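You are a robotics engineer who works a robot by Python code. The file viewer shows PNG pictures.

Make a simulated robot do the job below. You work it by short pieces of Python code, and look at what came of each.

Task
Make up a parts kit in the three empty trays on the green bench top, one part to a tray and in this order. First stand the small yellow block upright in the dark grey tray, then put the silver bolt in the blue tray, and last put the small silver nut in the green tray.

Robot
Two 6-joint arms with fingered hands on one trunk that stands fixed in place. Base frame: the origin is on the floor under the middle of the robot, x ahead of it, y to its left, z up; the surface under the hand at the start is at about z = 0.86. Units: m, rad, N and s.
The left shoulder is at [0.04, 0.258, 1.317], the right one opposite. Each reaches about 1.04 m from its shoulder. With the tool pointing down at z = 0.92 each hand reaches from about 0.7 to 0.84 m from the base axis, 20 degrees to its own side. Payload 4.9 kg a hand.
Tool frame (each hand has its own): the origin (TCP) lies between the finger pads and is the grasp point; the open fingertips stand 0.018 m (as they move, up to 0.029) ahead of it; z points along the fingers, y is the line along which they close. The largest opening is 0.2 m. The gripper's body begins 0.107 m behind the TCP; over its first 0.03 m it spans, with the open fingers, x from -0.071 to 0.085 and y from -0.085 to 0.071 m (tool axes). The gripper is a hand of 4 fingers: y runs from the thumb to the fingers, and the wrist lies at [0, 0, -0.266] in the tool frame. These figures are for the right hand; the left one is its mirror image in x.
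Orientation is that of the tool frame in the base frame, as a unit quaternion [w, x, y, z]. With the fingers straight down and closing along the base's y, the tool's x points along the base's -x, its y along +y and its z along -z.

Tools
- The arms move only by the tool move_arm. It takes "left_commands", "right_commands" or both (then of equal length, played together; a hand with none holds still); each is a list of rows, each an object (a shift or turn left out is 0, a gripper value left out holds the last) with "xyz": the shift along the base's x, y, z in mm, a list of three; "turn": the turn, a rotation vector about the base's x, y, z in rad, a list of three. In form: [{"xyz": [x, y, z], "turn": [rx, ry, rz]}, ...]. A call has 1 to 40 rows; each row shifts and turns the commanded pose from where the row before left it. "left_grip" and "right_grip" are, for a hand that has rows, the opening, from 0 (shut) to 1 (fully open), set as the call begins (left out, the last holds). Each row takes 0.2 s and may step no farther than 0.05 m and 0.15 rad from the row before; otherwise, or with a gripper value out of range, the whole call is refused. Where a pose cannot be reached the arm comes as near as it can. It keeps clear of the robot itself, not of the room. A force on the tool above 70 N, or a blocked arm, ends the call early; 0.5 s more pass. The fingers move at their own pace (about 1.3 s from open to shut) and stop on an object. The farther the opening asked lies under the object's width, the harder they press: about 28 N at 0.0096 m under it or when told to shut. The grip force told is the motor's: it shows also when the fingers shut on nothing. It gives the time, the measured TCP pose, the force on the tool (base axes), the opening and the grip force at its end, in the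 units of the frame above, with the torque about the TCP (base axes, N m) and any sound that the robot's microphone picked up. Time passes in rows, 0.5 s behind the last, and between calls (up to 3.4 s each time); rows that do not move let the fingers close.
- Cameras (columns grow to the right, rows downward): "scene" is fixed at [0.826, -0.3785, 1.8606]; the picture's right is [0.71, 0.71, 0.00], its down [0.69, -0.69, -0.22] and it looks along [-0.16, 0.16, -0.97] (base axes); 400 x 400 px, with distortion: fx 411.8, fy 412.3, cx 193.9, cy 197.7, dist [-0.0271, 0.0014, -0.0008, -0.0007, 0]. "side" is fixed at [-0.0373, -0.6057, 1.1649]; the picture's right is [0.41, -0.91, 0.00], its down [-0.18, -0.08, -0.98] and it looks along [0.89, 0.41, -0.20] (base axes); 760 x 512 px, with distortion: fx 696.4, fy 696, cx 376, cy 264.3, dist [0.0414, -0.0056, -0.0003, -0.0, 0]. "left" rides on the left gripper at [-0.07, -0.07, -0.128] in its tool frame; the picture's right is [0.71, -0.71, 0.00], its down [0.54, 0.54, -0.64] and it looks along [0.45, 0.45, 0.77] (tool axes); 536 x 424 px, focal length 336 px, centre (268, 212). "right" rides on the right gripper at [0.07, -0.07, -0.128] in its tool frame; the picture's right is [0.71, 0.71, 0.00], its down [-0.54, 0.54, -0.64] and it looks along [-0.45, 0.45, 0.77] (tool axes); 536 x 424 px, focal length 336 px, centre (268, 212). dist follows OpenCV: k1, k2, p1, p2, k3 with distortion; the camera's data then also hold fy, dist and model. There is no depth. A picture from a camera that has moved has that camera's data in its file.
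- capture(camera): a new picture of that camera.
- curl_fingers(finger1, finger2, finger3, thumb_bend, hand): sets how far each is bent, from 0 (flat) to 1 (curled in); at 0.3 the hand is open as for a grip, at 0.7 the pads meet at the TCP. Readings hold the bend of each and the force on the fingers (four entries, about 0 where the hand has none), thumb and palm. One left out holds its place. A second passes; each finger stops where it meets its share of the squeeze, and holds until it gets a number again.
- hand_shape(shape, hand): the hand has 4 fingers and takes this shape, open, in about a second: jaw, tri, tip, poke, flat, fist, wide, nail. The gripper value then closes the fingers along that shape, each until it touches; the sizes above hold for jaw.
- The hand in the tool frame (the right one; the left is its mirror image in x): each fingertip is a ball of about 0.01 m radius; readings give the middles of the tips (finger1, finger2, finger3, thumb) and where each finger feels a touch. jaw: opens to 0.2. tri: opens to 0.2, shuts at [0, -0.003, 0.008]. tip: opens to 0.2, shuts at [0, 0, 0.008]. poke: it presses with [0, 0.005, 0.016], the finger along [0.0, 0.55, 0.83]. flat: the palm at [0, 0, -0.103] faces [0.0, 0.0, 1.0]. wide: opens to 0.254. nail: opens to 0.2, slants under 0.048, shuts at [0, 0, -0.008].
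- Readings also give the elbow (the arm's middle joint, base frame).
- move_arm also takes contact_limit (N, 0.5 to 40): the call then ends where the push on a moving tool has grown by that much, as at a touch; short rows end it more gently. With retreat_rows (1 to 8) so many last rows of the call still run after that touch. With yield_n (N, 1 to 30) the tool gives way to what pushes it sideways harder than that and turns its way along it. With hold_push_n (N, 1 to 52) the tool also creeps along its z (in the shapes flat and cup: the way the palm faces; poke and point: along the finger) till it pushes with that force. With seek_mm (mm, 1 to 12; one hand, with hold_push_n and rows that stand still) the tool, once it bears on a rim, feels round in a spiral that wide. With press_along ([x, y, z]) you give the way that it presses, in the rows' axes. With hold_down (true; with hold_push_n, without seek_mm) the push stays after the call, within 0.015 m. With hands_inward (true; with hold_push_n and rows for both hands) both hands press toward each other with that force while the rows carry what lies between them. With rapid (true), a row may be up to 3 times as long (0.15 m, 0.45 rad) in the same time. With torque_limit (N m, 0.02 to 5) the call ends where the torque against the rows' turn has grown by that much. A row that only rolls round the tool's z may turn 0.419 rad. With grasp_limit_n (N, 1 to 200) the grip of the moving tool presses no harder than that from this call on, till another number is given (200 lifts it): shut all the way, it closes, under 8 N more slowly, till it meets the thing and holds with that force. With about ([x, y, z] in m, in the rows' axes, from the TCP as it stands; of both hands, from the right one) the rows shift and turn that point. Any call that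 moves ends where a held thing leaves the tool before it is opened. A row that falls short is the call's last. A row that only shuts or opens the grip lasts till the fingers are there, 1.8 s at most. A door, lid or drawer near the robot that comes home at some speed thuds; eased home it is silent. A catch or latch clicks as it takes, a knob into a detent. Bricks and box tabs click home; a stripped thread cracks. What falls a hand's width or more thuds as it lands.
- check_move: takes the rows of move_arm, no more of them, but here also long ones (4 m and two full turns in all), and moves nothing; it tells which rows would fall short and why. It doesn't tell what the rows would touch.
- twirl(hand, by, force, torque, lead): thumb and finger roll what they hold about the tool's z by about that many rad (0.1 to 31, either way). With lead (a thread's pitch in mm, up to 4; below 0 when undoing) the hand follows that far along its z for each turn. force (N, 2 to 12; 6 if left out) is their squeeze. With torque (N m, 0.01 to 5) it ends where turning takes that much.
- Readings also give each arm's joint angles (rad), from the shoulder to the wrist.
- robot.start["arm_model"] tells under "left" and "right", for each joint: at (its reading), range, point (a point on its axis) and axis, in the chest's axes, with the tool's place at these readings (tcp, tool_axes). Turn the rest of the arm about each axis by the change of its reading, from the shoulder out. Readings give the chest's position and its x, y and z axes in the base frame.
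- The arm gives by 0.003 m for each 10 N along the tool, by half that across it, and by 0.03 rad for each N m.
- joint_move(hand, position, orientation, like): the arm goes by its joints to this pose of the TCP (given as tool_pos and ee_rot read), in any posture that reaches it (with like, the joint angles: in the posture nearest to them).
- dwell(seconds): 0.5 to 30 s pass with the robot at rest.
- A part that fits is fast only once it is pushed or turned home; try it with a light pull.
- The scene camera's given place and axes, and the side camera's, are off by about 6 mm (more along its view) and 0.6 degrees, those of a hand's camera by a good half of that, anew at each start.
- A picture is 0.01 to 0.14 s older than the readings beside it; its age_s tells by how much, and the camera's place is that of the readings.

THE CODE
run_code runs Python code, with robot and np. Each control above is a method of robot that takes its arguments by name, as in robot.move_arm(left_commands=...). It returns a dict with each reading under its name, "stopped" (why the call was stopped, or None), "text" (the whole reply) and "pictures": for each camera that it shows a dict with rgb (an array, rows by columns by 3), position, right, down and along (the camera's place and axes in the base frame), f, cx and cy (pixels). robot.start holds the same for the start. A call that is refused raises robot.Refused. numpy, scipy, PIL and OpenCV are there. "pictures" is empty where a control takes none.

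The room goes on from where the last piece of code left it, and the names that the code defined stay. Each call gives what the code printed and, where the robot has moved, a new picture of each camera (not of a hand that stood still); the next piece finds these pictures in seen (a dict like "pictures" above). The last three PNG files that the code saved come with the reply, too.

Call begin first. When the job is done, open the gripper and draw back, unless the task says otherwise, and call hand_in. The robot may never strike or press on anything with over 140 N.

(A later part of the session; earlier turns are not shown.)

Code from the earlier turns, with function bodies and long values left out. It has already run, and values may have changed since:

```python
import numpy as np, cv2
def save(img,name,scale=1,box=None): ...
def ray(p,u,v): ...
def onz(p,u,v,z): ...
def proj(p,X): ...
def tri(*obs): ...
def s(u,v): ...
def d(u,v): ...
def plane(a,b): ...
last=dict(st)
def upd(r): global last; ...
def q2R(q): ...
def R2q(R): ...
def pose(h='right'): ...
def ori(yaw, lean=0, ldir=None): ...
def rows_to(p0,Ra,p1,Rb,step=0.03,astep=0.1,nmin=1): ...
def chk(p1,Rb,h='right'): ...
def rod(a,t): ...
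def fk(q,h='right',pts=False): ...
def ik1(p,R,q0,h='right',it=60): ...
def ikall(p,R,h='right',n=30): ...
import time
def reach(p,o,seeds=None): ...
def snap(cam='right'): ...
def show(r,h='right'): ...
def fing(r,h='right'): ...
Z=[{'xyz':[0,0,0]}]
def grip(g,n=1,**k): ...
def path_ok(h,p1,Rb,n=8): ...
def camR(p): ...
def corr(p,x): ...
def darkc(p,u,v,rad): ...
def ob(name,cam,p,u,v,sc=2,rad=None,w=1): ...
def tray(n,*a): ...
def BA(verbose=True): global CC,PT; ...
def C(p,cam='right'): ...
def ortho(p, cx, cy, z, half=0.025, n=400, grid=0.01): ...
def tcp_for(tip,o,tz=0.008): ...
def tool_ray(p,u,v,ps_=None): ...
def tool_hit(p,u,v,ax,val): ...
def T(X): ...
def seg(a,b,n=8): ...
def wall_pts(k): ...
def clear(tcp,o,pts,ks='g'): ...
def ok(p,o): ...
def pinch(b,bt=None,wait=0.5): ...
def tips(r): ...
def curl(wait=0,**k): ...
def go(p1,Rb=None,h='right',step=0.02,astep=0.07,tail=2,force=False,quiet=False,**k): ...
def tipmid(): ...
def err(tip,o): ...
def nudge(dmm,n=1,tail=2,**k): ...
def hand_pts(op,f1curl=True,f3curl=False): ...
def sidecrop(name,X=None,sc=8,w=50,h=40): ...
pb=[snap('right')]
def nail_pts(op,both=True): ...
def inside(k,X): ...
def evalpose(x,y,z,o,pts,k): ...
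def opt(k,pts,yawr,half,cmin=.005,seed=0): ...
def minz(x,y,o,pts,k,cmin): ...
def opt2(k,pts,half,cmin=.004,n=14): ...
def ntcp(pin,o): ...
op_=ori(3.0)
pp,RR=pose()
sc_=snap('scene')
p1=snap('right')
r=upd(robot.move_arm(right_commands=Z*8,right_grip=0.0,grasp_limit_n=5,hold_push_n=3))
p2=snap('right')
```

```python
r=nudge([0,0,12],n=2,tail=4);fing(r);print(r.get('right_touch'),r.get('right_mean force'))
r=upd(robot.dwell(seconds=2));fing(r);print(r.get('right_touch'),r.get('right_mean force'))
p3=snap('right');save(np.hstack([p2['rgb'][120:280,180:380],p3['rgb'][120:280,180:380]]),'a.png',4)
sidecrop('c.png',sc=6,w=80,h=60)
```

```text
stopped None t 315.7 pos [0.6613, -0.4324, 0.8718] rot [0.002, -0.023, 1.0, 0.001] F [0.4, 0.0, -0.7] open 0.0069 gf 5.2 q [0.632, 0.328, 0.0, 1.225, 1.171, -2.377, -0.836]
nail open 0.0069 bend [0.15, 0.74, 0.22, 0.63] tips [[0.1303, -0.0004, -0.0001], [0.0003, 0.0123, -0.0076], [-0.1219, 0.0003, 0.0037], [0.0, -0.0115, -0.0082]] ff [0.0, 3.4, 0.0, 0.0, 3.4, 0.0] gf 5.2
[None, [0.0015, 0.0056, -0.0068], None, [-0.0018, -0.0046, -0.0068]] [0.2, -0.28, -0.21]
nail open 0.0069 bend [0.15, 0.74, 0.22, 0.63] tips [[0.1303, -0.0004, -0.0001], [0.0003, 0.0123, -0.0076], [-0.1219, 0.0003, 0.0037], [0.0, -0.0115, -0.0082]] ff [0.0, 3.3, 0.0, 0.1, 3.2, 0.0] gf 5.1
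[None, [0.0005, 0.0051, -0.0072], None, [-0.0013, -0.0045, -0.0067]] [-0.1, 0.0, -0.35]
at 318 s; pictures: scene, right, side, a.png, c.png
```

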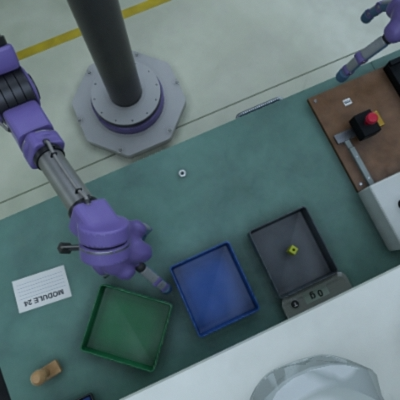

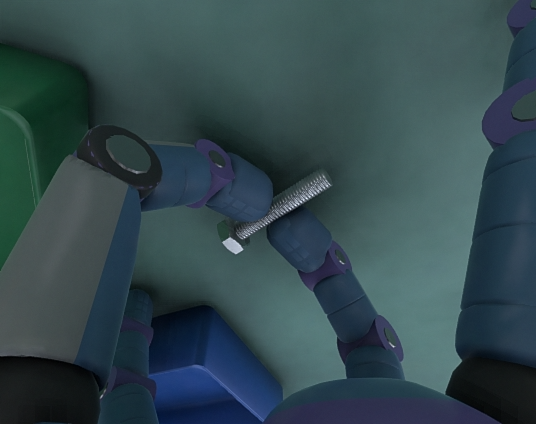

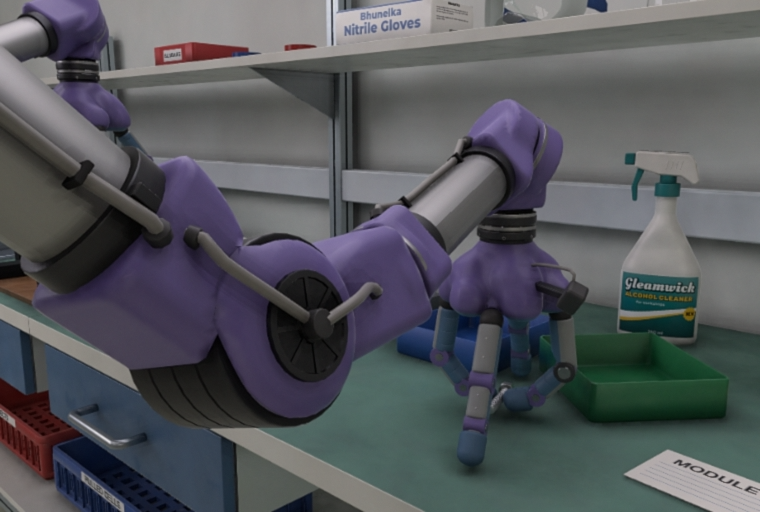

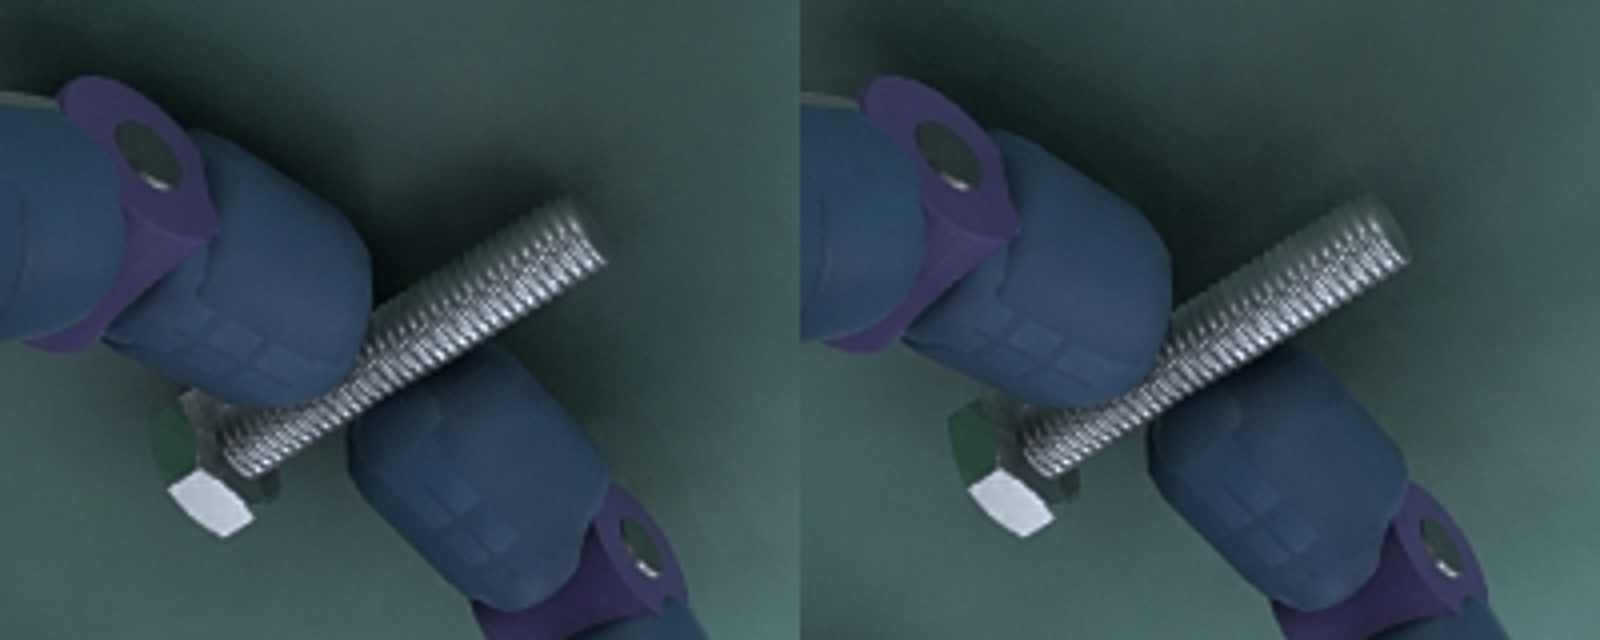

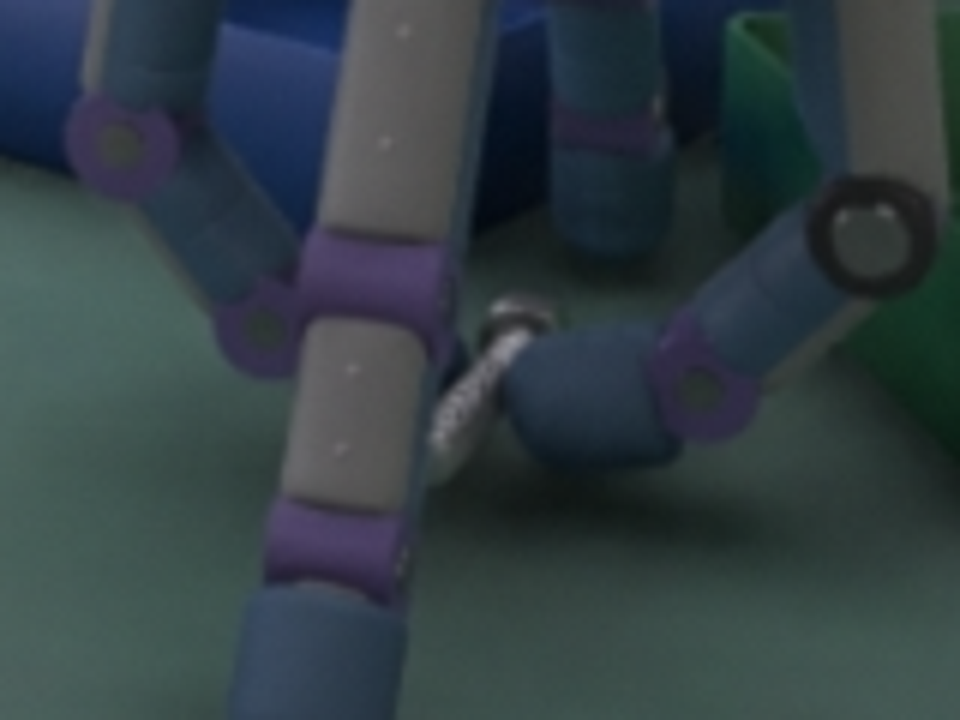

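```python
def lg(g,n=4,**k):
    r=upd(robot.move_arm(left_commands=Z*n,left_grip=g,**k));fing(r,'left');return r
r=upd(robot.hand_shape(shape='nail',hand='left'));fing(r,'left')
lg(.11)
print('shut');lg(0.0,8,grasp_limit_n=5);fing(upd(robot.dwell(seconds=2)),'left')
print('curl');r=upd(robot.curl_fingers(finger1=0,finger3=0,hand='left'));fing(r,'left');fing(upd(robot.dwell(seconds=2)),'left');fing(upd(robot.dwell(seconds=2)),'left')
print('open');lg(.11);fing(upd(robot.dwell(seconds=1)),'left')
print('part');lg(.012,8);fing(upd(robot.dwell(seconds=2)),'left')
print('open');lg(.11)
fing(last)
```

```text
nail open 0.1998 bend [0.0, 0.3, 0.0, 0.3] tips [[-0.1439, 0.0004, -0.0108], [0.0004, 0.1098, 0.0085], [0.1443, -0.0005, -0.0109], [0.0005, -0.1102, 0.0079]] ff [0.0, 0.1, 0.0, 0.0, 0.0, 0.0] gf 0.0
nail open 0.0206 bend [0.11, 0.76, 0.11, 0.61] tips [[-0.1359, -0.0002, -0.0045], [0.0002, 0.0122, -0.0145], [0.1349, -0.0005, -0.0038], [0.0004, -0.0171, -0.0113]] ff [0.0, 0.0, 0.0, 0.0, 0.0, 0.0] gf 11.0
shut
nail open 0.0001 bend [0.22, 0.75, 0.22, 0.65] tips [[-0.1207, 0.0001, 0.0043], [-0.0005, 0.0059, -0.0072], [0.1212, 0.0004, 0.0037], [-0.0008, -0.009, -0.0077]] ff [0.0, 0.0, 0.0, 0.0, 0.0, 0.0] gf 4.7
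nail open 0.0001 bend [0.22, 0.75, 0.22, 0.65] tips [[-0.1207, 0.0001, 0.0043], [-0.0005, 0.0059, -0.0072], [0.1212, 0.0004, 0.0037], [-0.0008, -0.009, -0.0077]] ff [0.1, 0.0, 0.1, 0.0, 0.0, 0.1] gf 5.0
curl
fingers open 0.112 bend [0.19, 0.75, 0.19, 0.65] tips [[-0.1258, -0.0002, 0.0], [-0.0005, 0.0059, -0.0072], [0.1253, -0.0006, 0.0003], [-0.0008, -0.009, -0.0077]] ff [0.1, 0.0, 0.1, 0.0, 0.0, 0.0] gf 0.1
fingers open 0.1249 bend [0.03, 0.75, 0.03, 0.65] tips [[-0.1401, 0.0004, -0.01], [-0.0005, 0.0059, -0.0072], [0.1398, 0.0003, -0.0099], [-0.0008, -0.009, -0.0077]] ff [0.0, 0.1, 0.0, 0.0, 0.0, 0.1] gf 0.0
fingers open 0.1249 bend [0.03, 0.75, 0.03, 0.65] tips [[-0.1401, 0.0004, -0.01], [-0.0005, 0.0059, -0.0072], [0.1398, 0.0003, -0.0099], [-0.0008, -0.009, -0.0077]] ff [0.0, 0.1, 0.0, 0.0, 0.1, 0.1] gf 0.0
open
nail open 0.0218 bend [0.0, 0.71, 0.0, 0.61] tips [[-0.1462, -0.0004, -0.0131], [-0.0005, 0.0209, -0.0081], [0.1453, 0.0001, -0.0136], [-0.0003, -0.0213, -0.0082]] ff [0.0, 0.0, 0.0, 0.0, 0.0, 0.1] gf 0.0
nail open 0.0218 bend [0.0, 0.71, 0.0, 0.61] tips [[-0.1462, -0.0004, -0.0131], [-0.0005, 0.0209, -0.0081], [0.1453, 0.0001, -0.0136], [-0.0003, -0.0213, -0.0082]] ff [0.0, 0.0, 0.0, 0.0, 0.0, 0.0] gf 0.1
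part
nail open 0.0 bend [0.22, 0.75, 0.22, 0.65] tips [[-0.1221, 0.0, 0.0028], [-0.0006, 0.0083, -0.0075], [0.1226, -0.0002, 0.0028], [-0.0001, -0.0065, -0.0073]] ff [0.0, 0.0, 0.1, 0.1, 0.0, 0.1] gf 4.9
nail open 0.0 bend [0.23, 0.75, 0.23, 0.65] tips [[-0.1215, 0.0002, 0.0037], [-0.0006, 0.0083, -0.0075], [0.1215, -0.0005, 0.0043], [-0.0001, -0.0065, -0.0073]] ff [0.1, 0.1, 0.0, 0.1, 0.0, 0.1] gf 5.1
open
nail open 0.0213 bend [0.0, 0.71, 0.0, 0.61] tips [[-0.1463, 0.0003, -0.0131], [0.0005, 0.0204, -0.0073], [0.1462, -0.0001, -0.013], [0.0008, -0.0198, -0.0087]] ff [0.0, 0.0, 0.0, 0.0, 0.1, 0.0] gf 0.1
nail open 0.0 bend [0.22, 0.75, 0.22, 0.65] tips [[0.1212, 0.0009, 0.0038], [-0.0003, 0.0071, -0.0084], [-0.1211, 0.0006, 0.0035], [-0.0001, -0.0074, -0.0078]] ff [0.4, 0.1, 0.0, 0.1, 0.0, 0.0] gf 4.9
at 340 s; pictures: scene, right, left, side
```

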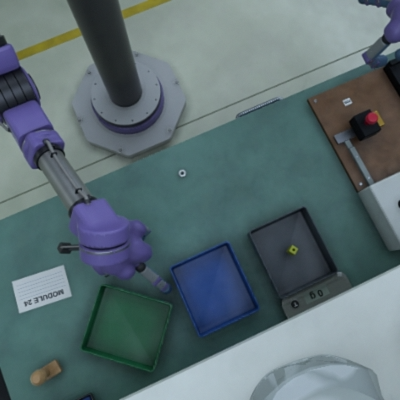

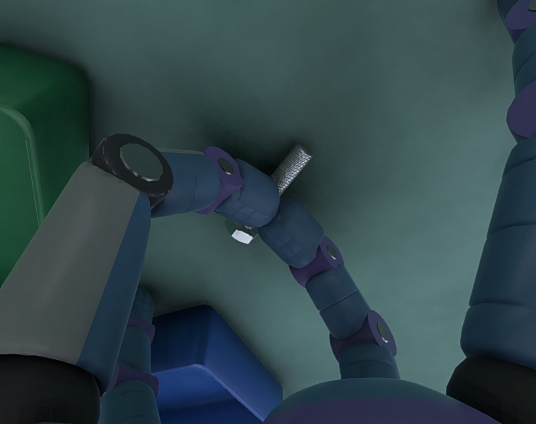

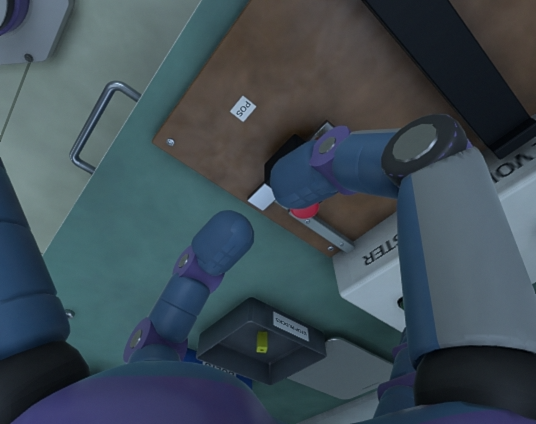

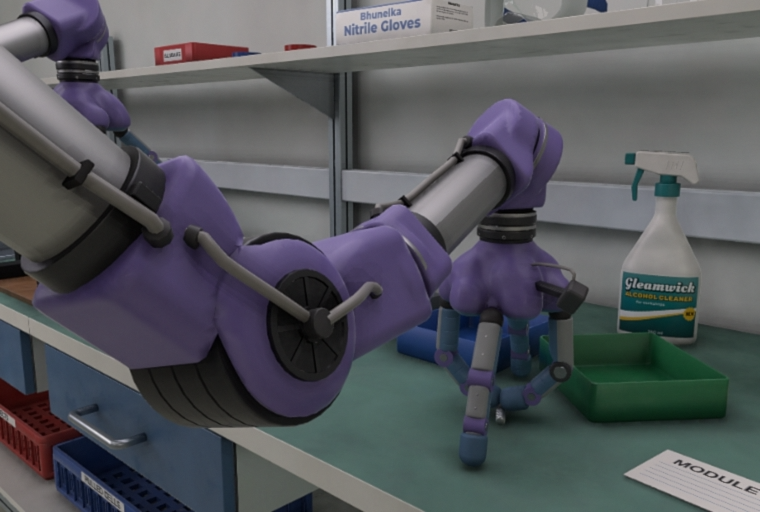

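```python
r=nudge([0,0,45],n=6,tail=2)
r=grip(.2,3);fing(r)
pb.append(snap('right'));sc_=snap('scene')
save(ortho(C(pb[-1]),.659,-.432,.8665,.04,800),'a.png')
sidecrop('c.png',X=[.66,-.43,.87],sc=6,w=80,h=60)
```

```text
stopped None t 342.1 pos [0.6623, -0.4315, 0.9182] rot [0.002, -0.023, 1.0, 0.0] F [0.7, -0.4, -0.6] open 0.0 gf 5.3 q [0.67, 0.34, 0.0, 1.278, 1.319, -2.559, -0.689]
nail open 0.0381 bend [0.0, 0.67, 0.0, 0.57] tips [[0.1452, -0.0004, -0.0127], [-0.0001, 0.0297, -0.0071], [-0.1464, -0.0003, -0.0127], [-0.0007, -0.0301, -0.0078]] ff [0.0, 0.1, 0.0, 0.0, 0.0, 0.0] gf 0.0
at 344 s; pictures: scene, right, side, a.png, c.png
```

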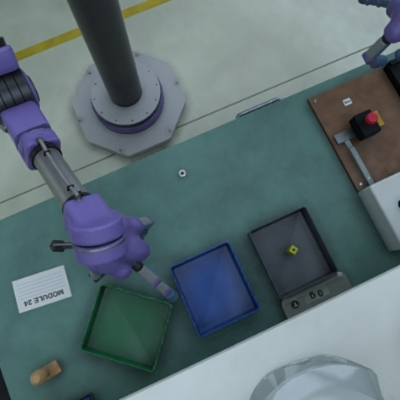

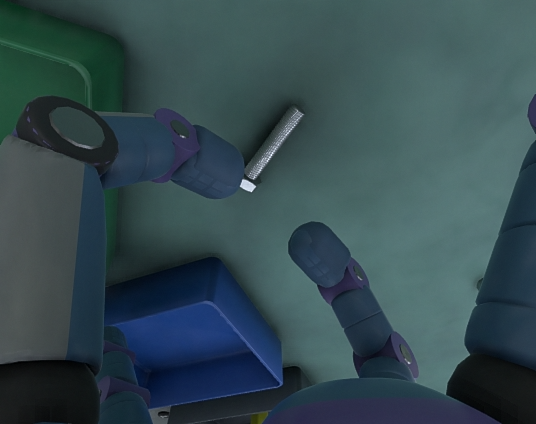

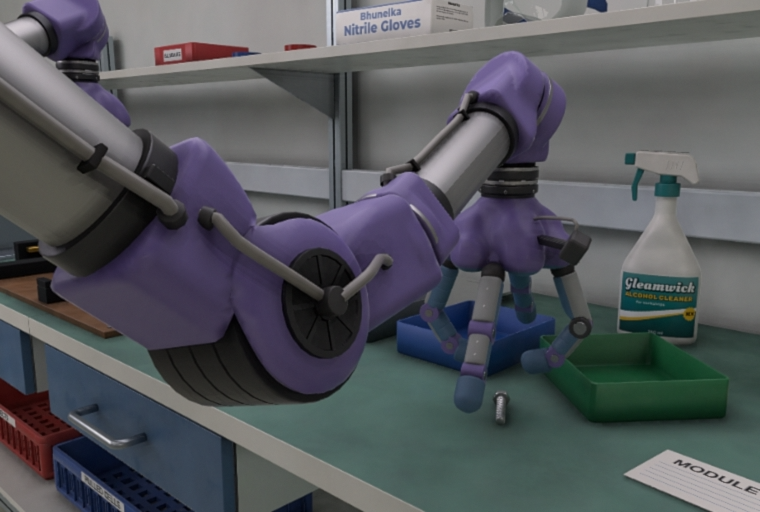

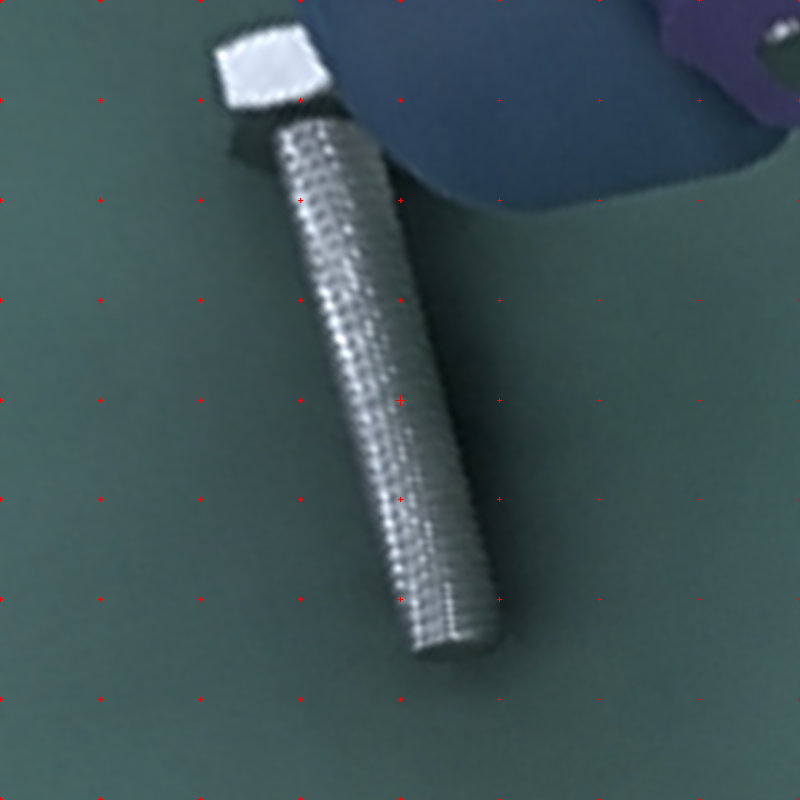

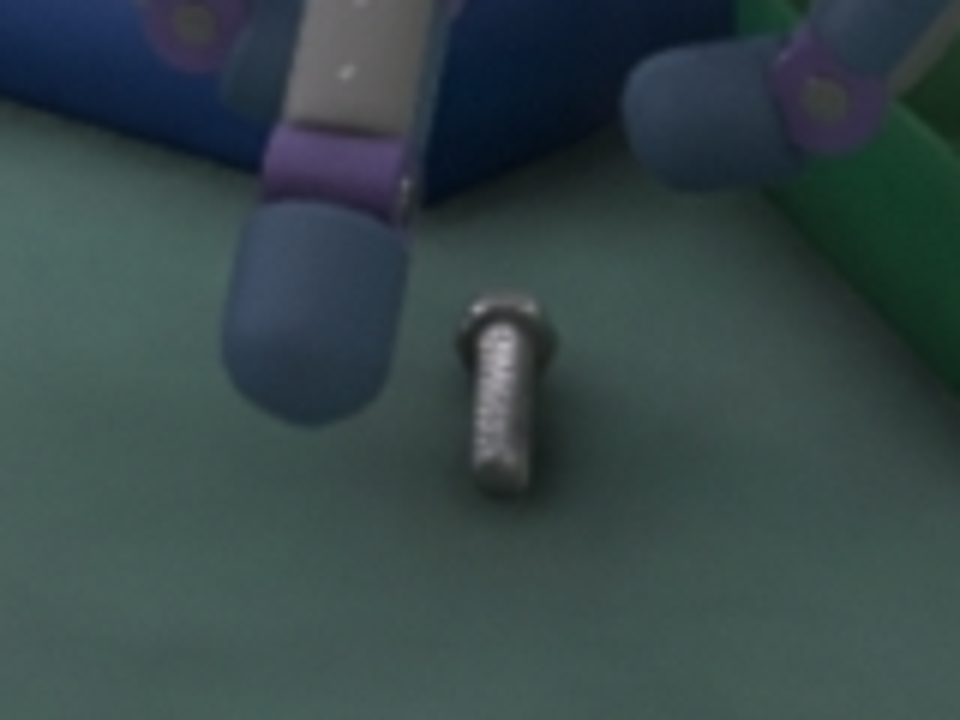

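```python
op_=ori(2.3)
r=grip(.10,3)
r=go(ntcp([.665,-.4298,.90],op_),op_,step=.006,contact_limit=2.5);print(r['right_finger forces'])
assert not r['stopped']
r=go(ntcp([.665,-.4298,.876],op_),op_,step=.004,contact_limit=2.5);print(r['right_finger forces'],r.get('right_touch'))
p1=snap('right');save(ortho(C(p1),.665,-.4298,.8672,.04,640),'a.png')
sc_=snap('scene');save(sc_['rgb'],'b.png',6,(80,210,230,360))
```

```text
stopped None t 347.0 pos [0.6652, -0.429, 0.892] rot [0.002, -0.018, 1.0, 0.001] F [0.4, 0.6, 0.3] open 0.0205 gf 0.0 q [0.654, 0.328, 0.0, 1.237, 1.22, -2.449, -0.773]
[0.0, 0.1, 0.1, 0.1, 0.1, 0.0]
stopped None t 349.0 pos [0.6648, -0.4317, 0.8691] rot [-0.001, -0.021, 1.0, -0.001] F [0.3, 0.2, 0.7] open 0.0205 gf 0.1 q [0.641, 0.321, 0.0, 1.199, 1.147, -2.36, -0.852]
[0.1, 0.0, 0.0, 0.0, 0.0, 0.0] None
at 349 s; pictures: scene, right, side, a.png, b.png
```

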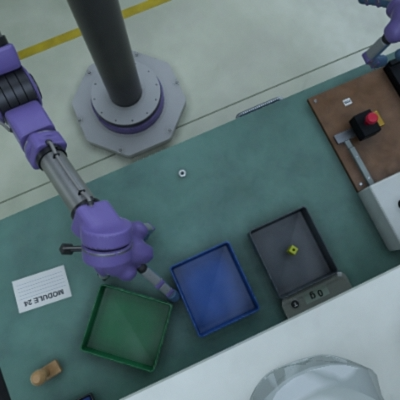

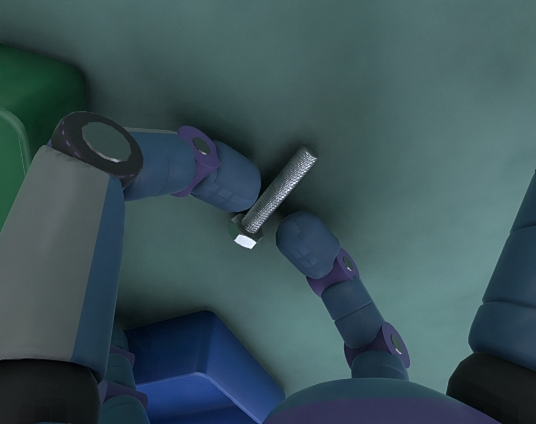

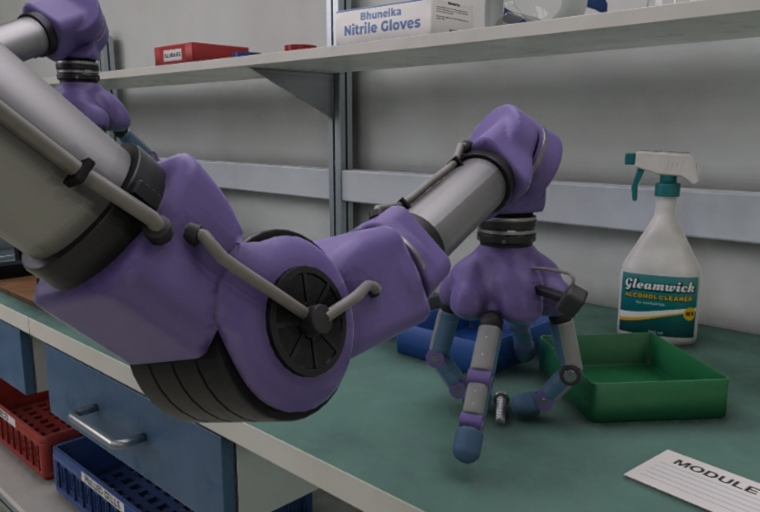

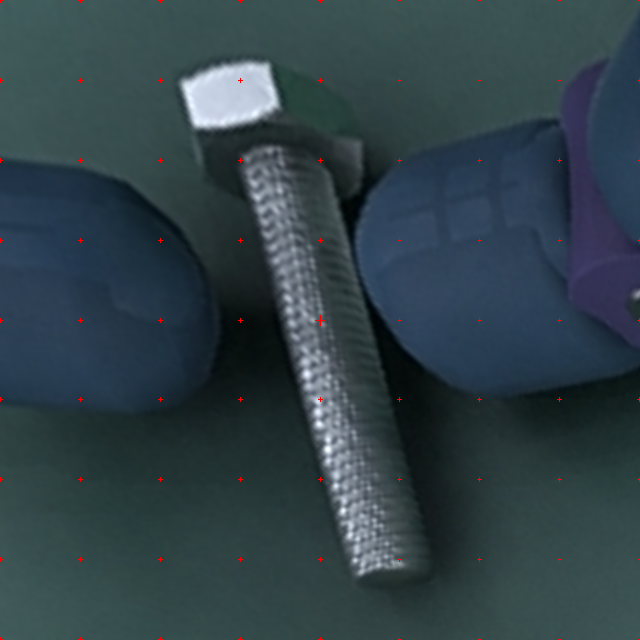

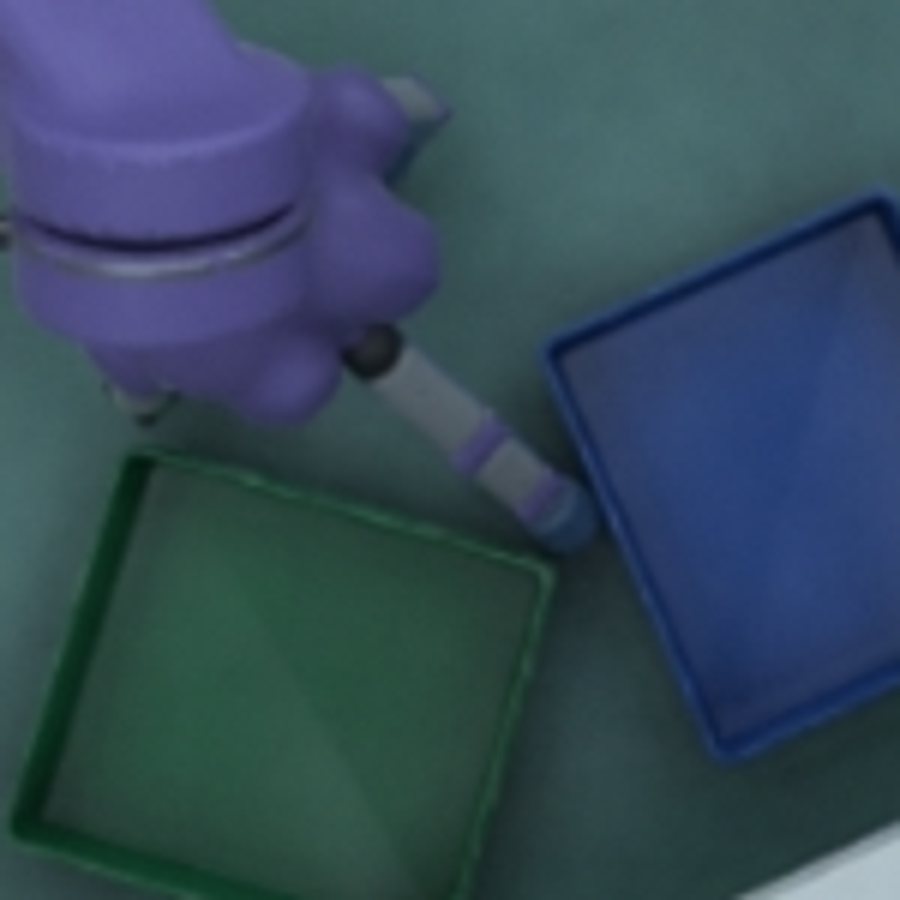

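```python
def st_(r,tag=''):
    t=np.array(r['right_fingertips']);tc=r.get('right_touch') or [None]*4
    print(tag,'t',r['time_s'],'z',r['right_tool_pos'][2],'open',r['right_opening'],'f2',t[1],'th',t[3],'ff',r['right_finger forces'][:5],'touch',tc[1],tc[3],'Fz',r['right_force'][2],r['stopped'])
r=nudge([0,1,0],tail=1)
r=upd(robot.move_arm(right_commands=Z*14,hold_push_n=4));st_(r,'press')
r=upd(robot.move_arm(right_commands=Z*6,right_grip=0.0,grasp_limit_n=5,hold_push_n=4));st_(r,'shut')
ims=[snap('right')]
r=upd(robot.move_arm(right_commands=[{'xyz':[0,0,7]}]*2+[{'xyz':[-9,0,0]}]*4+[{'xyz':[0,0,-4]}]*2));st_(r,'slid')
ims.append(snap('right'))
for i in range(8):
    r=upd(robot.dwell(seconds=2));st_(r)
    tc=r.get('right_touch')
    if i in(3,7):ims.append(snap('right'))
    if not tc or tc[1] is None or r['right_opening']<.0055:break
ims.append(snap('right'))
save(np.hstack([p['rgb'][130:270,200:350] for p in ims]),'a.png',2.6)
```

```text
stopped None t 349.5 pos [0.6643, -0.4305, 0.869] rot [-0.001, -0.021, 1.0, -0.001] F [-0.1, 0.0, 0.9] open 0.0205 gf 0.1 q [0.641, 0.318, 0.0, 1.201, 1.145, -2.361, -0.848]
press t 352.5 z 0.8615 open 0.019 f2 [-0.0003  0.0186 -0.0076] th [ 0.0007 -0.0196 -0.0073] ff [0.1, 3.1, 0.0, 0.1, 1.8] touch [0.0008, 0.0192, 0.0025] [-0.0001, -0.019, 0.0025] Fz 5.8 None
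shut t 354.1 z 0.8611 open 0.0082 f2 [ 0.0001  0.012  -0.0093] th [ 0.0002 -0.0133 -0.0089] ff [3.2, 3.2, 3.2, 0.1, 3.1] touch [-0.0003, 0.0049, -0.0084] [0.0017, -0.0059, -0.0069] Fz 6.2 None
slid t 355.9 z 0.8701 open 0.0082 f2 [ 0.0001  0.012  -0.0093] th [ 0.0002 -0.0133 -0.0089] ff [6.1, 3.2, 5.5, 0.0, 2.9] touch [-0.0005, 0.004, -0.0079] [0.0013, -0.005, -0.0074] Fz 11.0 None
 t 357.9 z 0.8702 open 0.0082 f2 [ 0.0001  0.012  -0.0093] th [ 0.0002 -0.0133 -0.0089] ff [5.4, 3.1, 5.4, 0.1, 3.0] touch [-0.0014, 0.0054, -0.008] [0.0004, -0.0047, -0.0068] Fz 9.7 None
 t 359.9 z 0.8702 open 0.0082 f2 [ 0.0001  0.012  -0.0093] th [ 0.0002 -0.0133 -0.0089] ff [5.3, 3.1, 5.4, 0.0, 3.0] touch [-0.0009, 0.0042, -0.0079] [0.0007, -0.0052, -0.0074] Fz 10.5 None
 t 361.9 z 0.8702 open 0.0082 f2 [ 0.0001  0.012  -0.0093] th [ 0.0002 -0.0133 -0.0089] ff [5.4, 3.1, 5.5, 0.1, 3.0] touch [-0.001, 0.0054, -0.0082] [0.001, -0.0048, -0.0071] Fz 9.9 None
 t 363.9 z 0.8702 open 0.008 f2 [-0.0007  0.0129 -0.0076] th [ 0.0002 -0.0133 -0.0089] ff [5.5, 2.9, 5.4, 0.1, 2.8] touch [-0.0003, 0.0045, -0.0081] [0.0012, -0.0049, -0.007] Fz 11.0 None
 t 365.9 z 0.8704 open 0.0051 f2 [-0.0004  0.0091 -0.0104] th [-0.0003 -0.0102 -0.0093] ff [4.3, 1.5, 4.3, 0.0, 2.0] touch [-0.0055, 0.002, -0.0019] [-0.004, -0.0019, -0.0025] Fz 11.7 None
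at 366 s; pictures: scene, right, side, a.png
```

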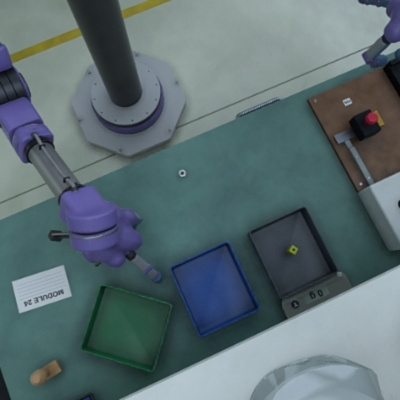

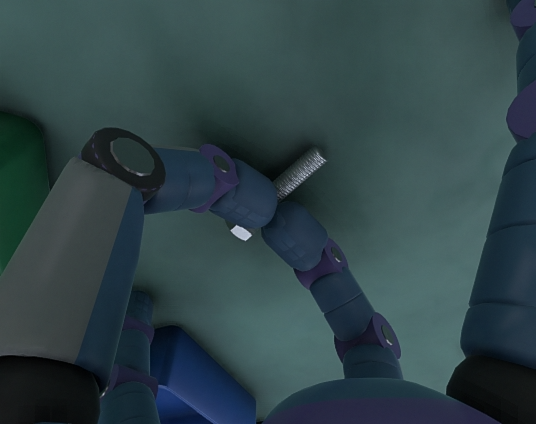

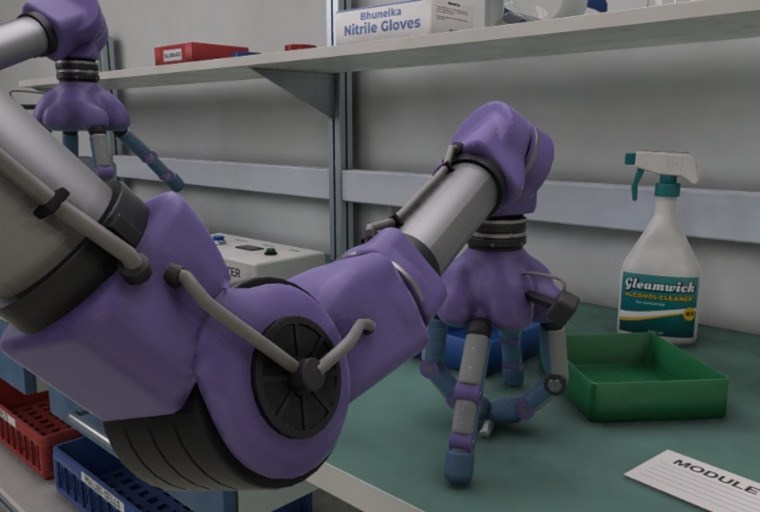

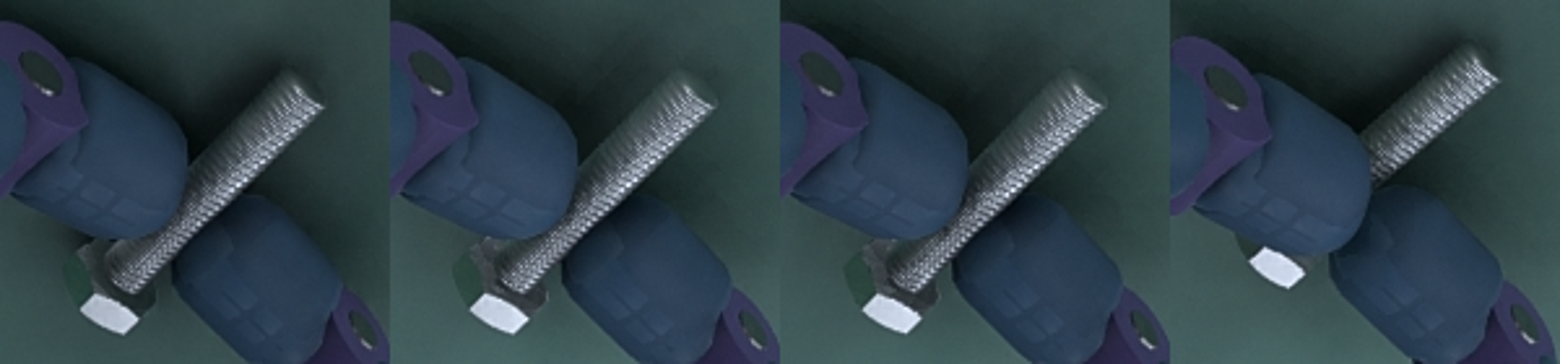

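```python
r=grip(.12,3);r=nudge([0,0,40],n=5);r=grip(.2,2)
pb.append(snap('right'))
save(ortho(C(pb[-1]),.63,-.432,.8665,.04,800),'a.png')
ZB=.860;ZF=.8642
def nail_pts(op,both=True):
    t=op/2+.0095;m=.064+(t-.007)*.75;pts=[]
    for sg in(1,-1):
        for dx in(-.002,.002):
            pts+=seg([dx,sg*t,-.008],[dx,sg*(t+.026),-.018],5)+seg([dx,sg*(t+.026),-.018],[dx,sg*m,-.048])+seg([dx,sg*m,-.048],[dx,sg*.055,-.108])
            pts+=seg([sg*.055,dx,-.108],[sg*.145,dx,-.012],16)
            if both:pts+=seg([sg*.055,dx,-.108],[sg*.088,dx,-.057],6)+seg([sg*.088,dx,-.057],[sg*.11,dx,-.022],6)+seg([sg*.11,dx,-.022],[sg*.1215,dx,.004],5)+seg([sg*.1215,dx,.004],[sg*.145,dx,-.012],5)
    return np.array(pts)
t=time.time()
opt2('b',nail_pts(.016,True),.035,n=14);print(time.time()-t)
```

```text
stopped None t 369.8 pos [0.6285, -0.4305, 0.9043] rot [0.0, -0.021, 1.0, -0.001] F [-0.4, -0.4, -0.5] open 0.0239 gf 0.0 q [0.564, 0.374, 0.0, 1.407, 1.419, -2.616, -0.6]
b 0.9018 xy [ 0.862 -0.355] yaw 42.4 lean 17.1 az -18.0
b 0.9019 xy [ 0.8301 -0.3515] yaw -58.2 lean 9.6 az -26.1
b 0.9021 xy [ 0.8288 -0.3516] yaw -57.6 lean 9.5 az -30.4
b 0.9022 xy [ 0.8484 -0.3316] yaw 22.2 lean 14.6 az -31.7
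b 0.9023 xy [ 0.8521 -0.3305] yaw -32.9 lean 16.1 az 24.4
19.03518009185791
at 371 s; pictures: scene, right, side, a.png
```

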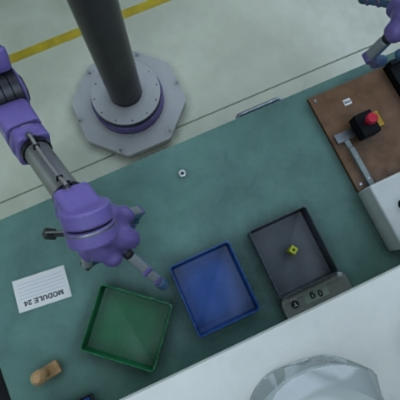

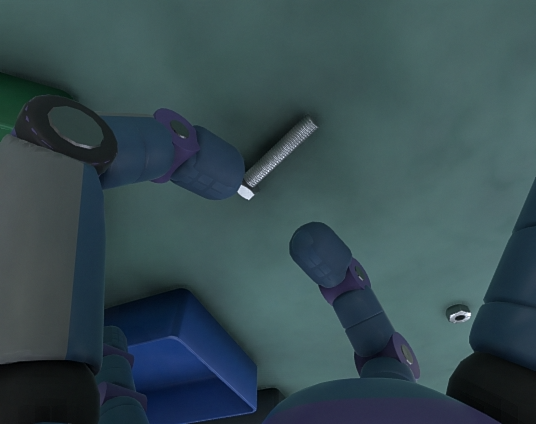

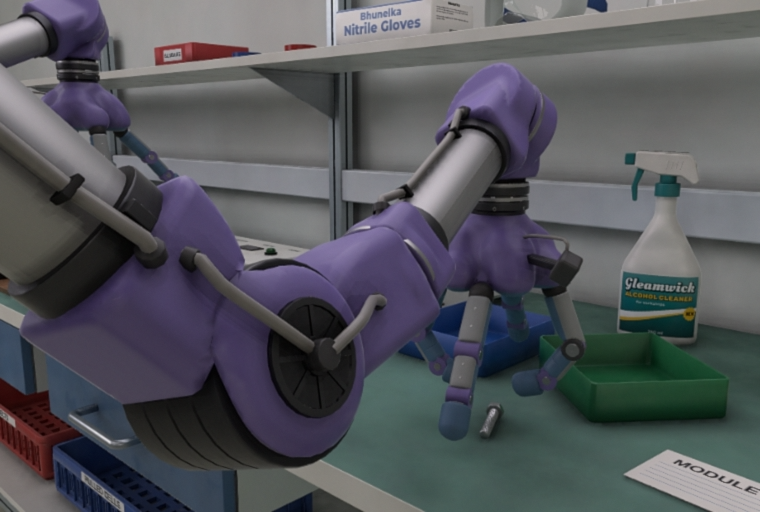

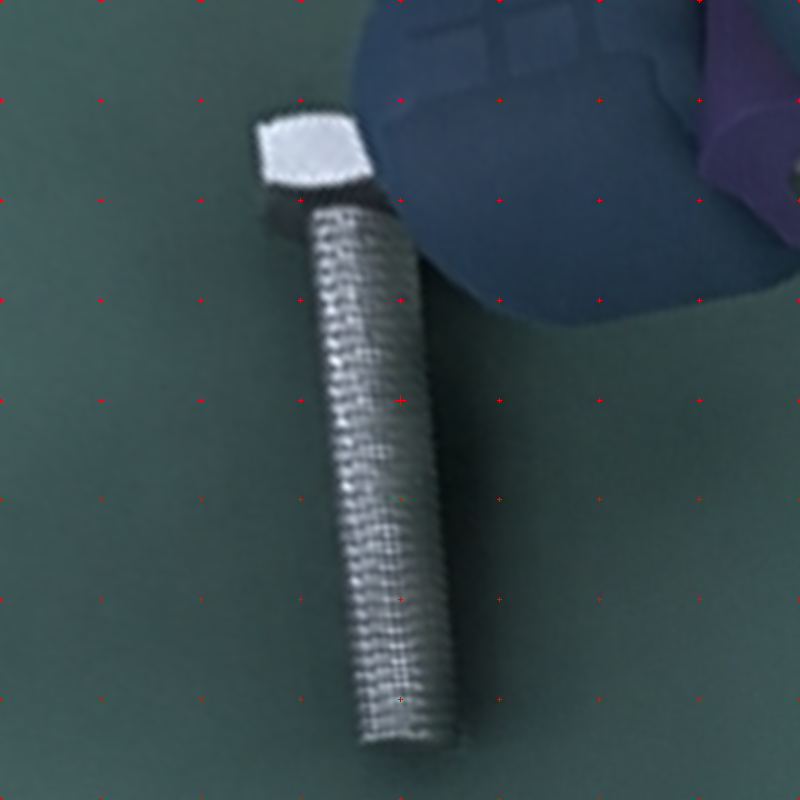

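```python
op_=ori(5.5);PB=np.array([.630,-.4303,.876])
r=grip(.09,2)
r=go(ntcp(PB+[0,0,.015],op_),op_,step=.008,quiet=True)
r=go(ntcp(PB,op_),op_,step=.004,contact_limit=2.5)
p1=snap('right')
def st2(r,tag=''):
    st_(r,tag);print('      idle',r['right_bend'],r['right_fingertips'][0],r['right_fingertips'][2],'gf',r['right_grip_force'])
r=upd(robot.move_arm(right_commands=Z*14,hold_push_n=3));st2(r,'press')
for g in (.045,.035):
    r=upd(robot.move_arm(right_commands=Z*6,right_grip=g,grasp_limit_n=5));st2(r,'g %.3f'%g)
    r=upd(robot.dwell(seconds=1.5));st2(r)
p2=snap('right')
save(np.hstack([ortho(C(p1),PB[0],PB[1],.8672,.04,640),cv2.resize(p2['rgb'][120:280,180:380],None,fx=4,fy=4,interpolation=cv2.INTER_CUBIC)]),'a.png')
```

```text
stopped None t 375.1 pos [0.6312, -0.4303, 0.8685] rot [-0.002, -0.05, 0.999, 0.0] F [-0.5, 0.3, 0.6] open 0.0178 gf 0.2 q [0.538, 0.356, 0.0, 1.353, 1.271, -2.454, -0.803]
press t 378.3 z 0.8631 open 0.0162 f2 [-0.0008  0.0176 -0.008 ] th [ 0.0002 -0.0178 -0.0069] ff [0.1, 1.3, 0.0, 0.0, 2.4] touch [-0.0001, 0.0186, 0.0017] [0.0001, -0.0161, 0.0014] Fz 3.1 None
      idle [0.0, 0.72, 0.0, 0.62] [0.1465, -0.0003, -0.0143] [-0.146, -0.0001, -0.0134] gf 0.2
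g 0.045 t 380.0 z 0.8628 open 0.0115 f2 [-0.0003  0.011  -0.0112] th [ 0.0004 -0.0124 -0.0101] ff [3.3, 1.1, 2.8, 0.0, 1.1] touch [0.0, 0.0047, -0.0077] [-0.0015, -0.0049, -0.0066] Fz 6.7 None
      idle [0.13, 0.75, 0.12, 0.63] [0.1352, 0.0006, -0.0049] [-0.1359, 0.0, -0.0049] gf 5.2
 t 381.5 z 0.8623 open 0.0084 f2 [ 0.0003  0.0123 -0.0095] th [-0.0003 -0.0137 -0.0076] ff [1.1, 0.8, 0.4, 0.1, 1.7] touch [-0.0002, 0.0051, -0.0076] [-0.0003, -0.0047, -0.0061] Fz 3.0 None
      idle [0.06, 0.74, 0.1, 0.63] [0.1366, -0.0001, -0.0062] [-0.1377, -0.0003, -0.0062] gf 0.6
g 0.035 t 383.2 z 0.8625 open 0.0075 f2 [ 0.0003  0.0123 -0.0095] th [-0.0003 -0.0137 -0.0076] ff [3.2, 2.3, 2.8, 0.0, 2.3] touch [0.0004, 0.0054, -0.0068] [-0.0001, -0.0053, -0.0057] Fz 5.0 None
      idle [0.09, 0.74, 0.12, 0.63] [0.1369, 0.0003, -0.005] [-0.1357, -0.0005, -0.0048] gf 2.6
 t 384.7 z 0.8611 open 0.0077 f2 [ 0.0003  0.0123 -0.0095] th [-0.0003 -0.0137 -0.0076] ff [0.9, 2.1, 1.4, 0.0, 1.9] touch [0.0001, 0.0049, -0.0077] [-0.0001, -0.005, -0.0073] Fz 2.9 None
      idle [0.03, 0.74, 0.11, 0.63] [0.1395, 0.0, -0.008] [-0.1377, 0.0, -0.0061] gf 2.4
at 385 s; pictures: scene, right, side, a.png
```

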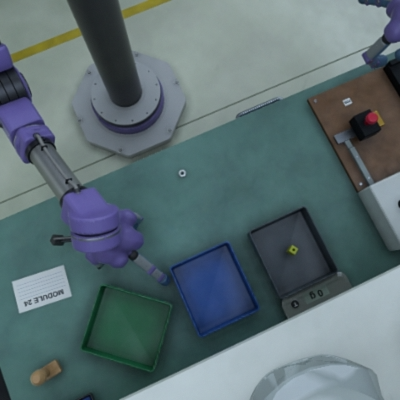

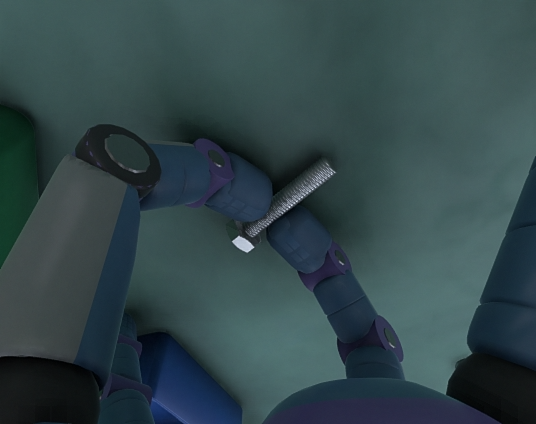

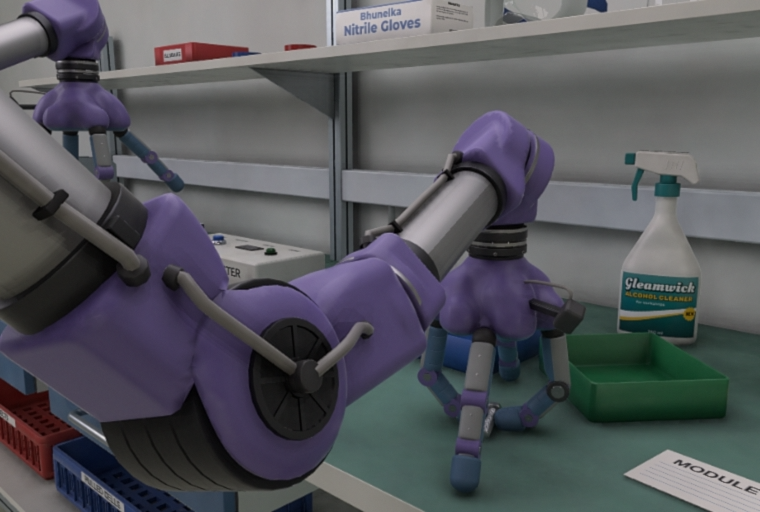

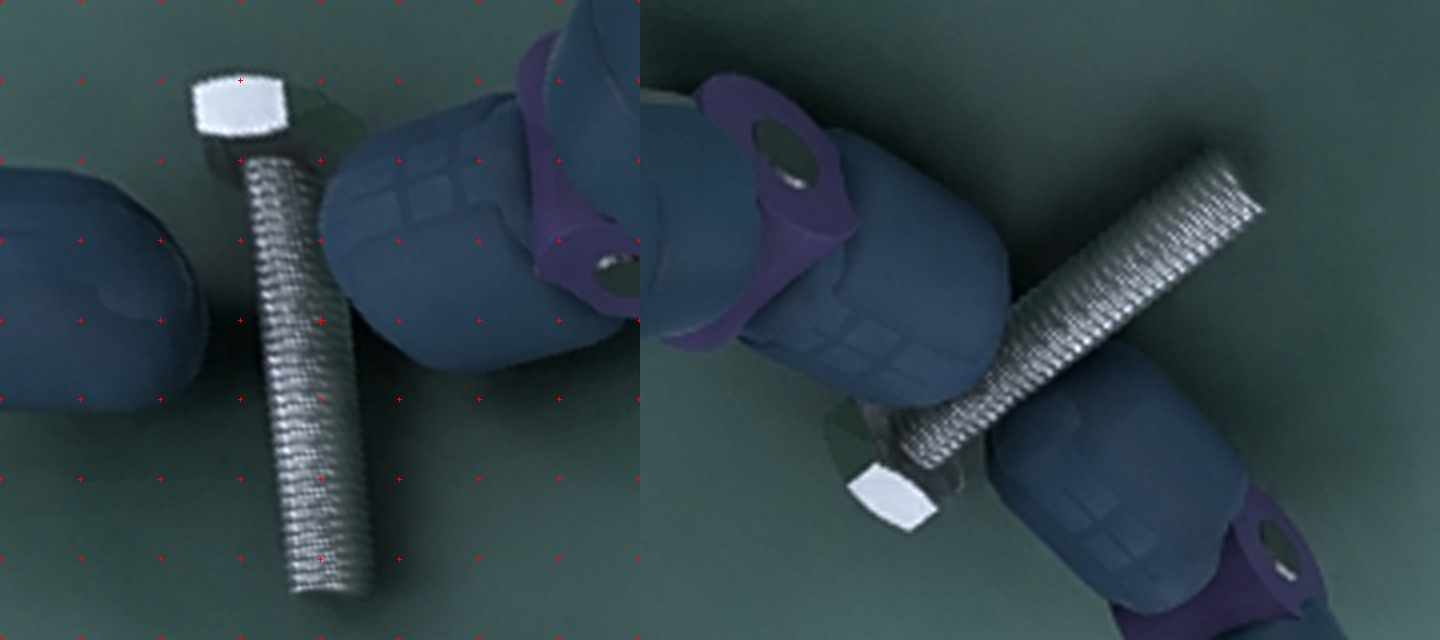

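```python
r=upd(robot.dwell(seconds=2));st2(r)
r=upd(robot.curl_fingers(finger1=0,finger3=0,hand='right'));st2(r,'curl')
for i in range(3):
    r=upd(robot.dwell(seconds=1.5));st2(r)
p3=snap('right');save(np.hstack([p2['rgb'][120:280,180:380],p3['rgb'][120:280,180:380]]),'a.png',4)
```

```text
t 386.7 z 0.8613 open 0.0078 f2 [ 0.0003  0.0123 -0.0095] th [-0.0003 -0.0137 -0.0076] ff [2.1, 2.1, 2.0, 0.0, 2.1] touch [-0.0003, 0.005, -0.0078] [-0.0003, -0.005, -0.0067] Fz 4.5 None
      idle [0.11, 0.74, 0.11, 0.63] [0.1366, -0.0003, -0.0065] [-0.1366, 0.0003, -0.0067] gf 2.3
curl t 387.6 z 0.8607 open 0.1249 f2 [ 0.0003  0.0123 -0.0095] th [-0.0003 -0.0137 -0.0076] ff [0.2, 2.7, 0.2, 0.0, 3.5] touch [-0.0004, 0.0048, -0.008] [0.0003, -0.0067, -0.0048] Fz 2.5 None
      idle [0.05, 0.74, 0.05, 0.63] [0.1389, -0.0004, -0.009] [-0.1393, -0.0002, -0.0078] gf 3.6
 t 389.1 z 0.8607 open 0.125 f2 [ 0.0003  0.0123 -0.0095] th [-0.0003 -0.0137 -0.0076] ff [0.0, 2.8, 0.0, 0.0, 3.6] touch [-0.0006, 0.0046, -0.0083] [-0.0002, -0.0076, -0.0053] Fz 3.2 None
      idle [0.06, 0.74, 0.05, 0.63] [0.1386, -0.0003, -0.0091] [-0.1393, -0.0002, -0.0078] gf 3.2
 t 390.6 z 0.8607 open 0.125 f2 [ 0.0003  0.0123 -0.0095] th [-0.0003 -0.0137 -0.0076] ff [0.2, 2.8, 0.0, 0.0, 3.7] touch [0.0006, 0.005, -0.0086] [-0.0002, -0.0072, -0.0055] Fz 3.0 None
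      idle [0.06, 0.74, 0.05, 0.63] [0.1386, -0.0003, -0.0091] [-0.1393, -0.0002, -0.0078] gf 3.5
 t 392.1 z 0.8607 open 0.125 f2 [ 0.0003  0.0123 -0.0095] th [-0.0003 -0.0137 -0.0076] ff [0.1, 2.8, 0.1, 0.0, 3.7] touch [0.0003, 0.0053, -0.0076] [-0.0004, -0.007, -0.0047] Fz 2.9 None
      idle [0.06, 0.74, 0.05, 0.63] [0.1386, -0.0003, -0.0091] [-0.1393, -0.0002, -0.0078] gf 3.3
at 392 s; pictures: scene, right, side, a.png
```

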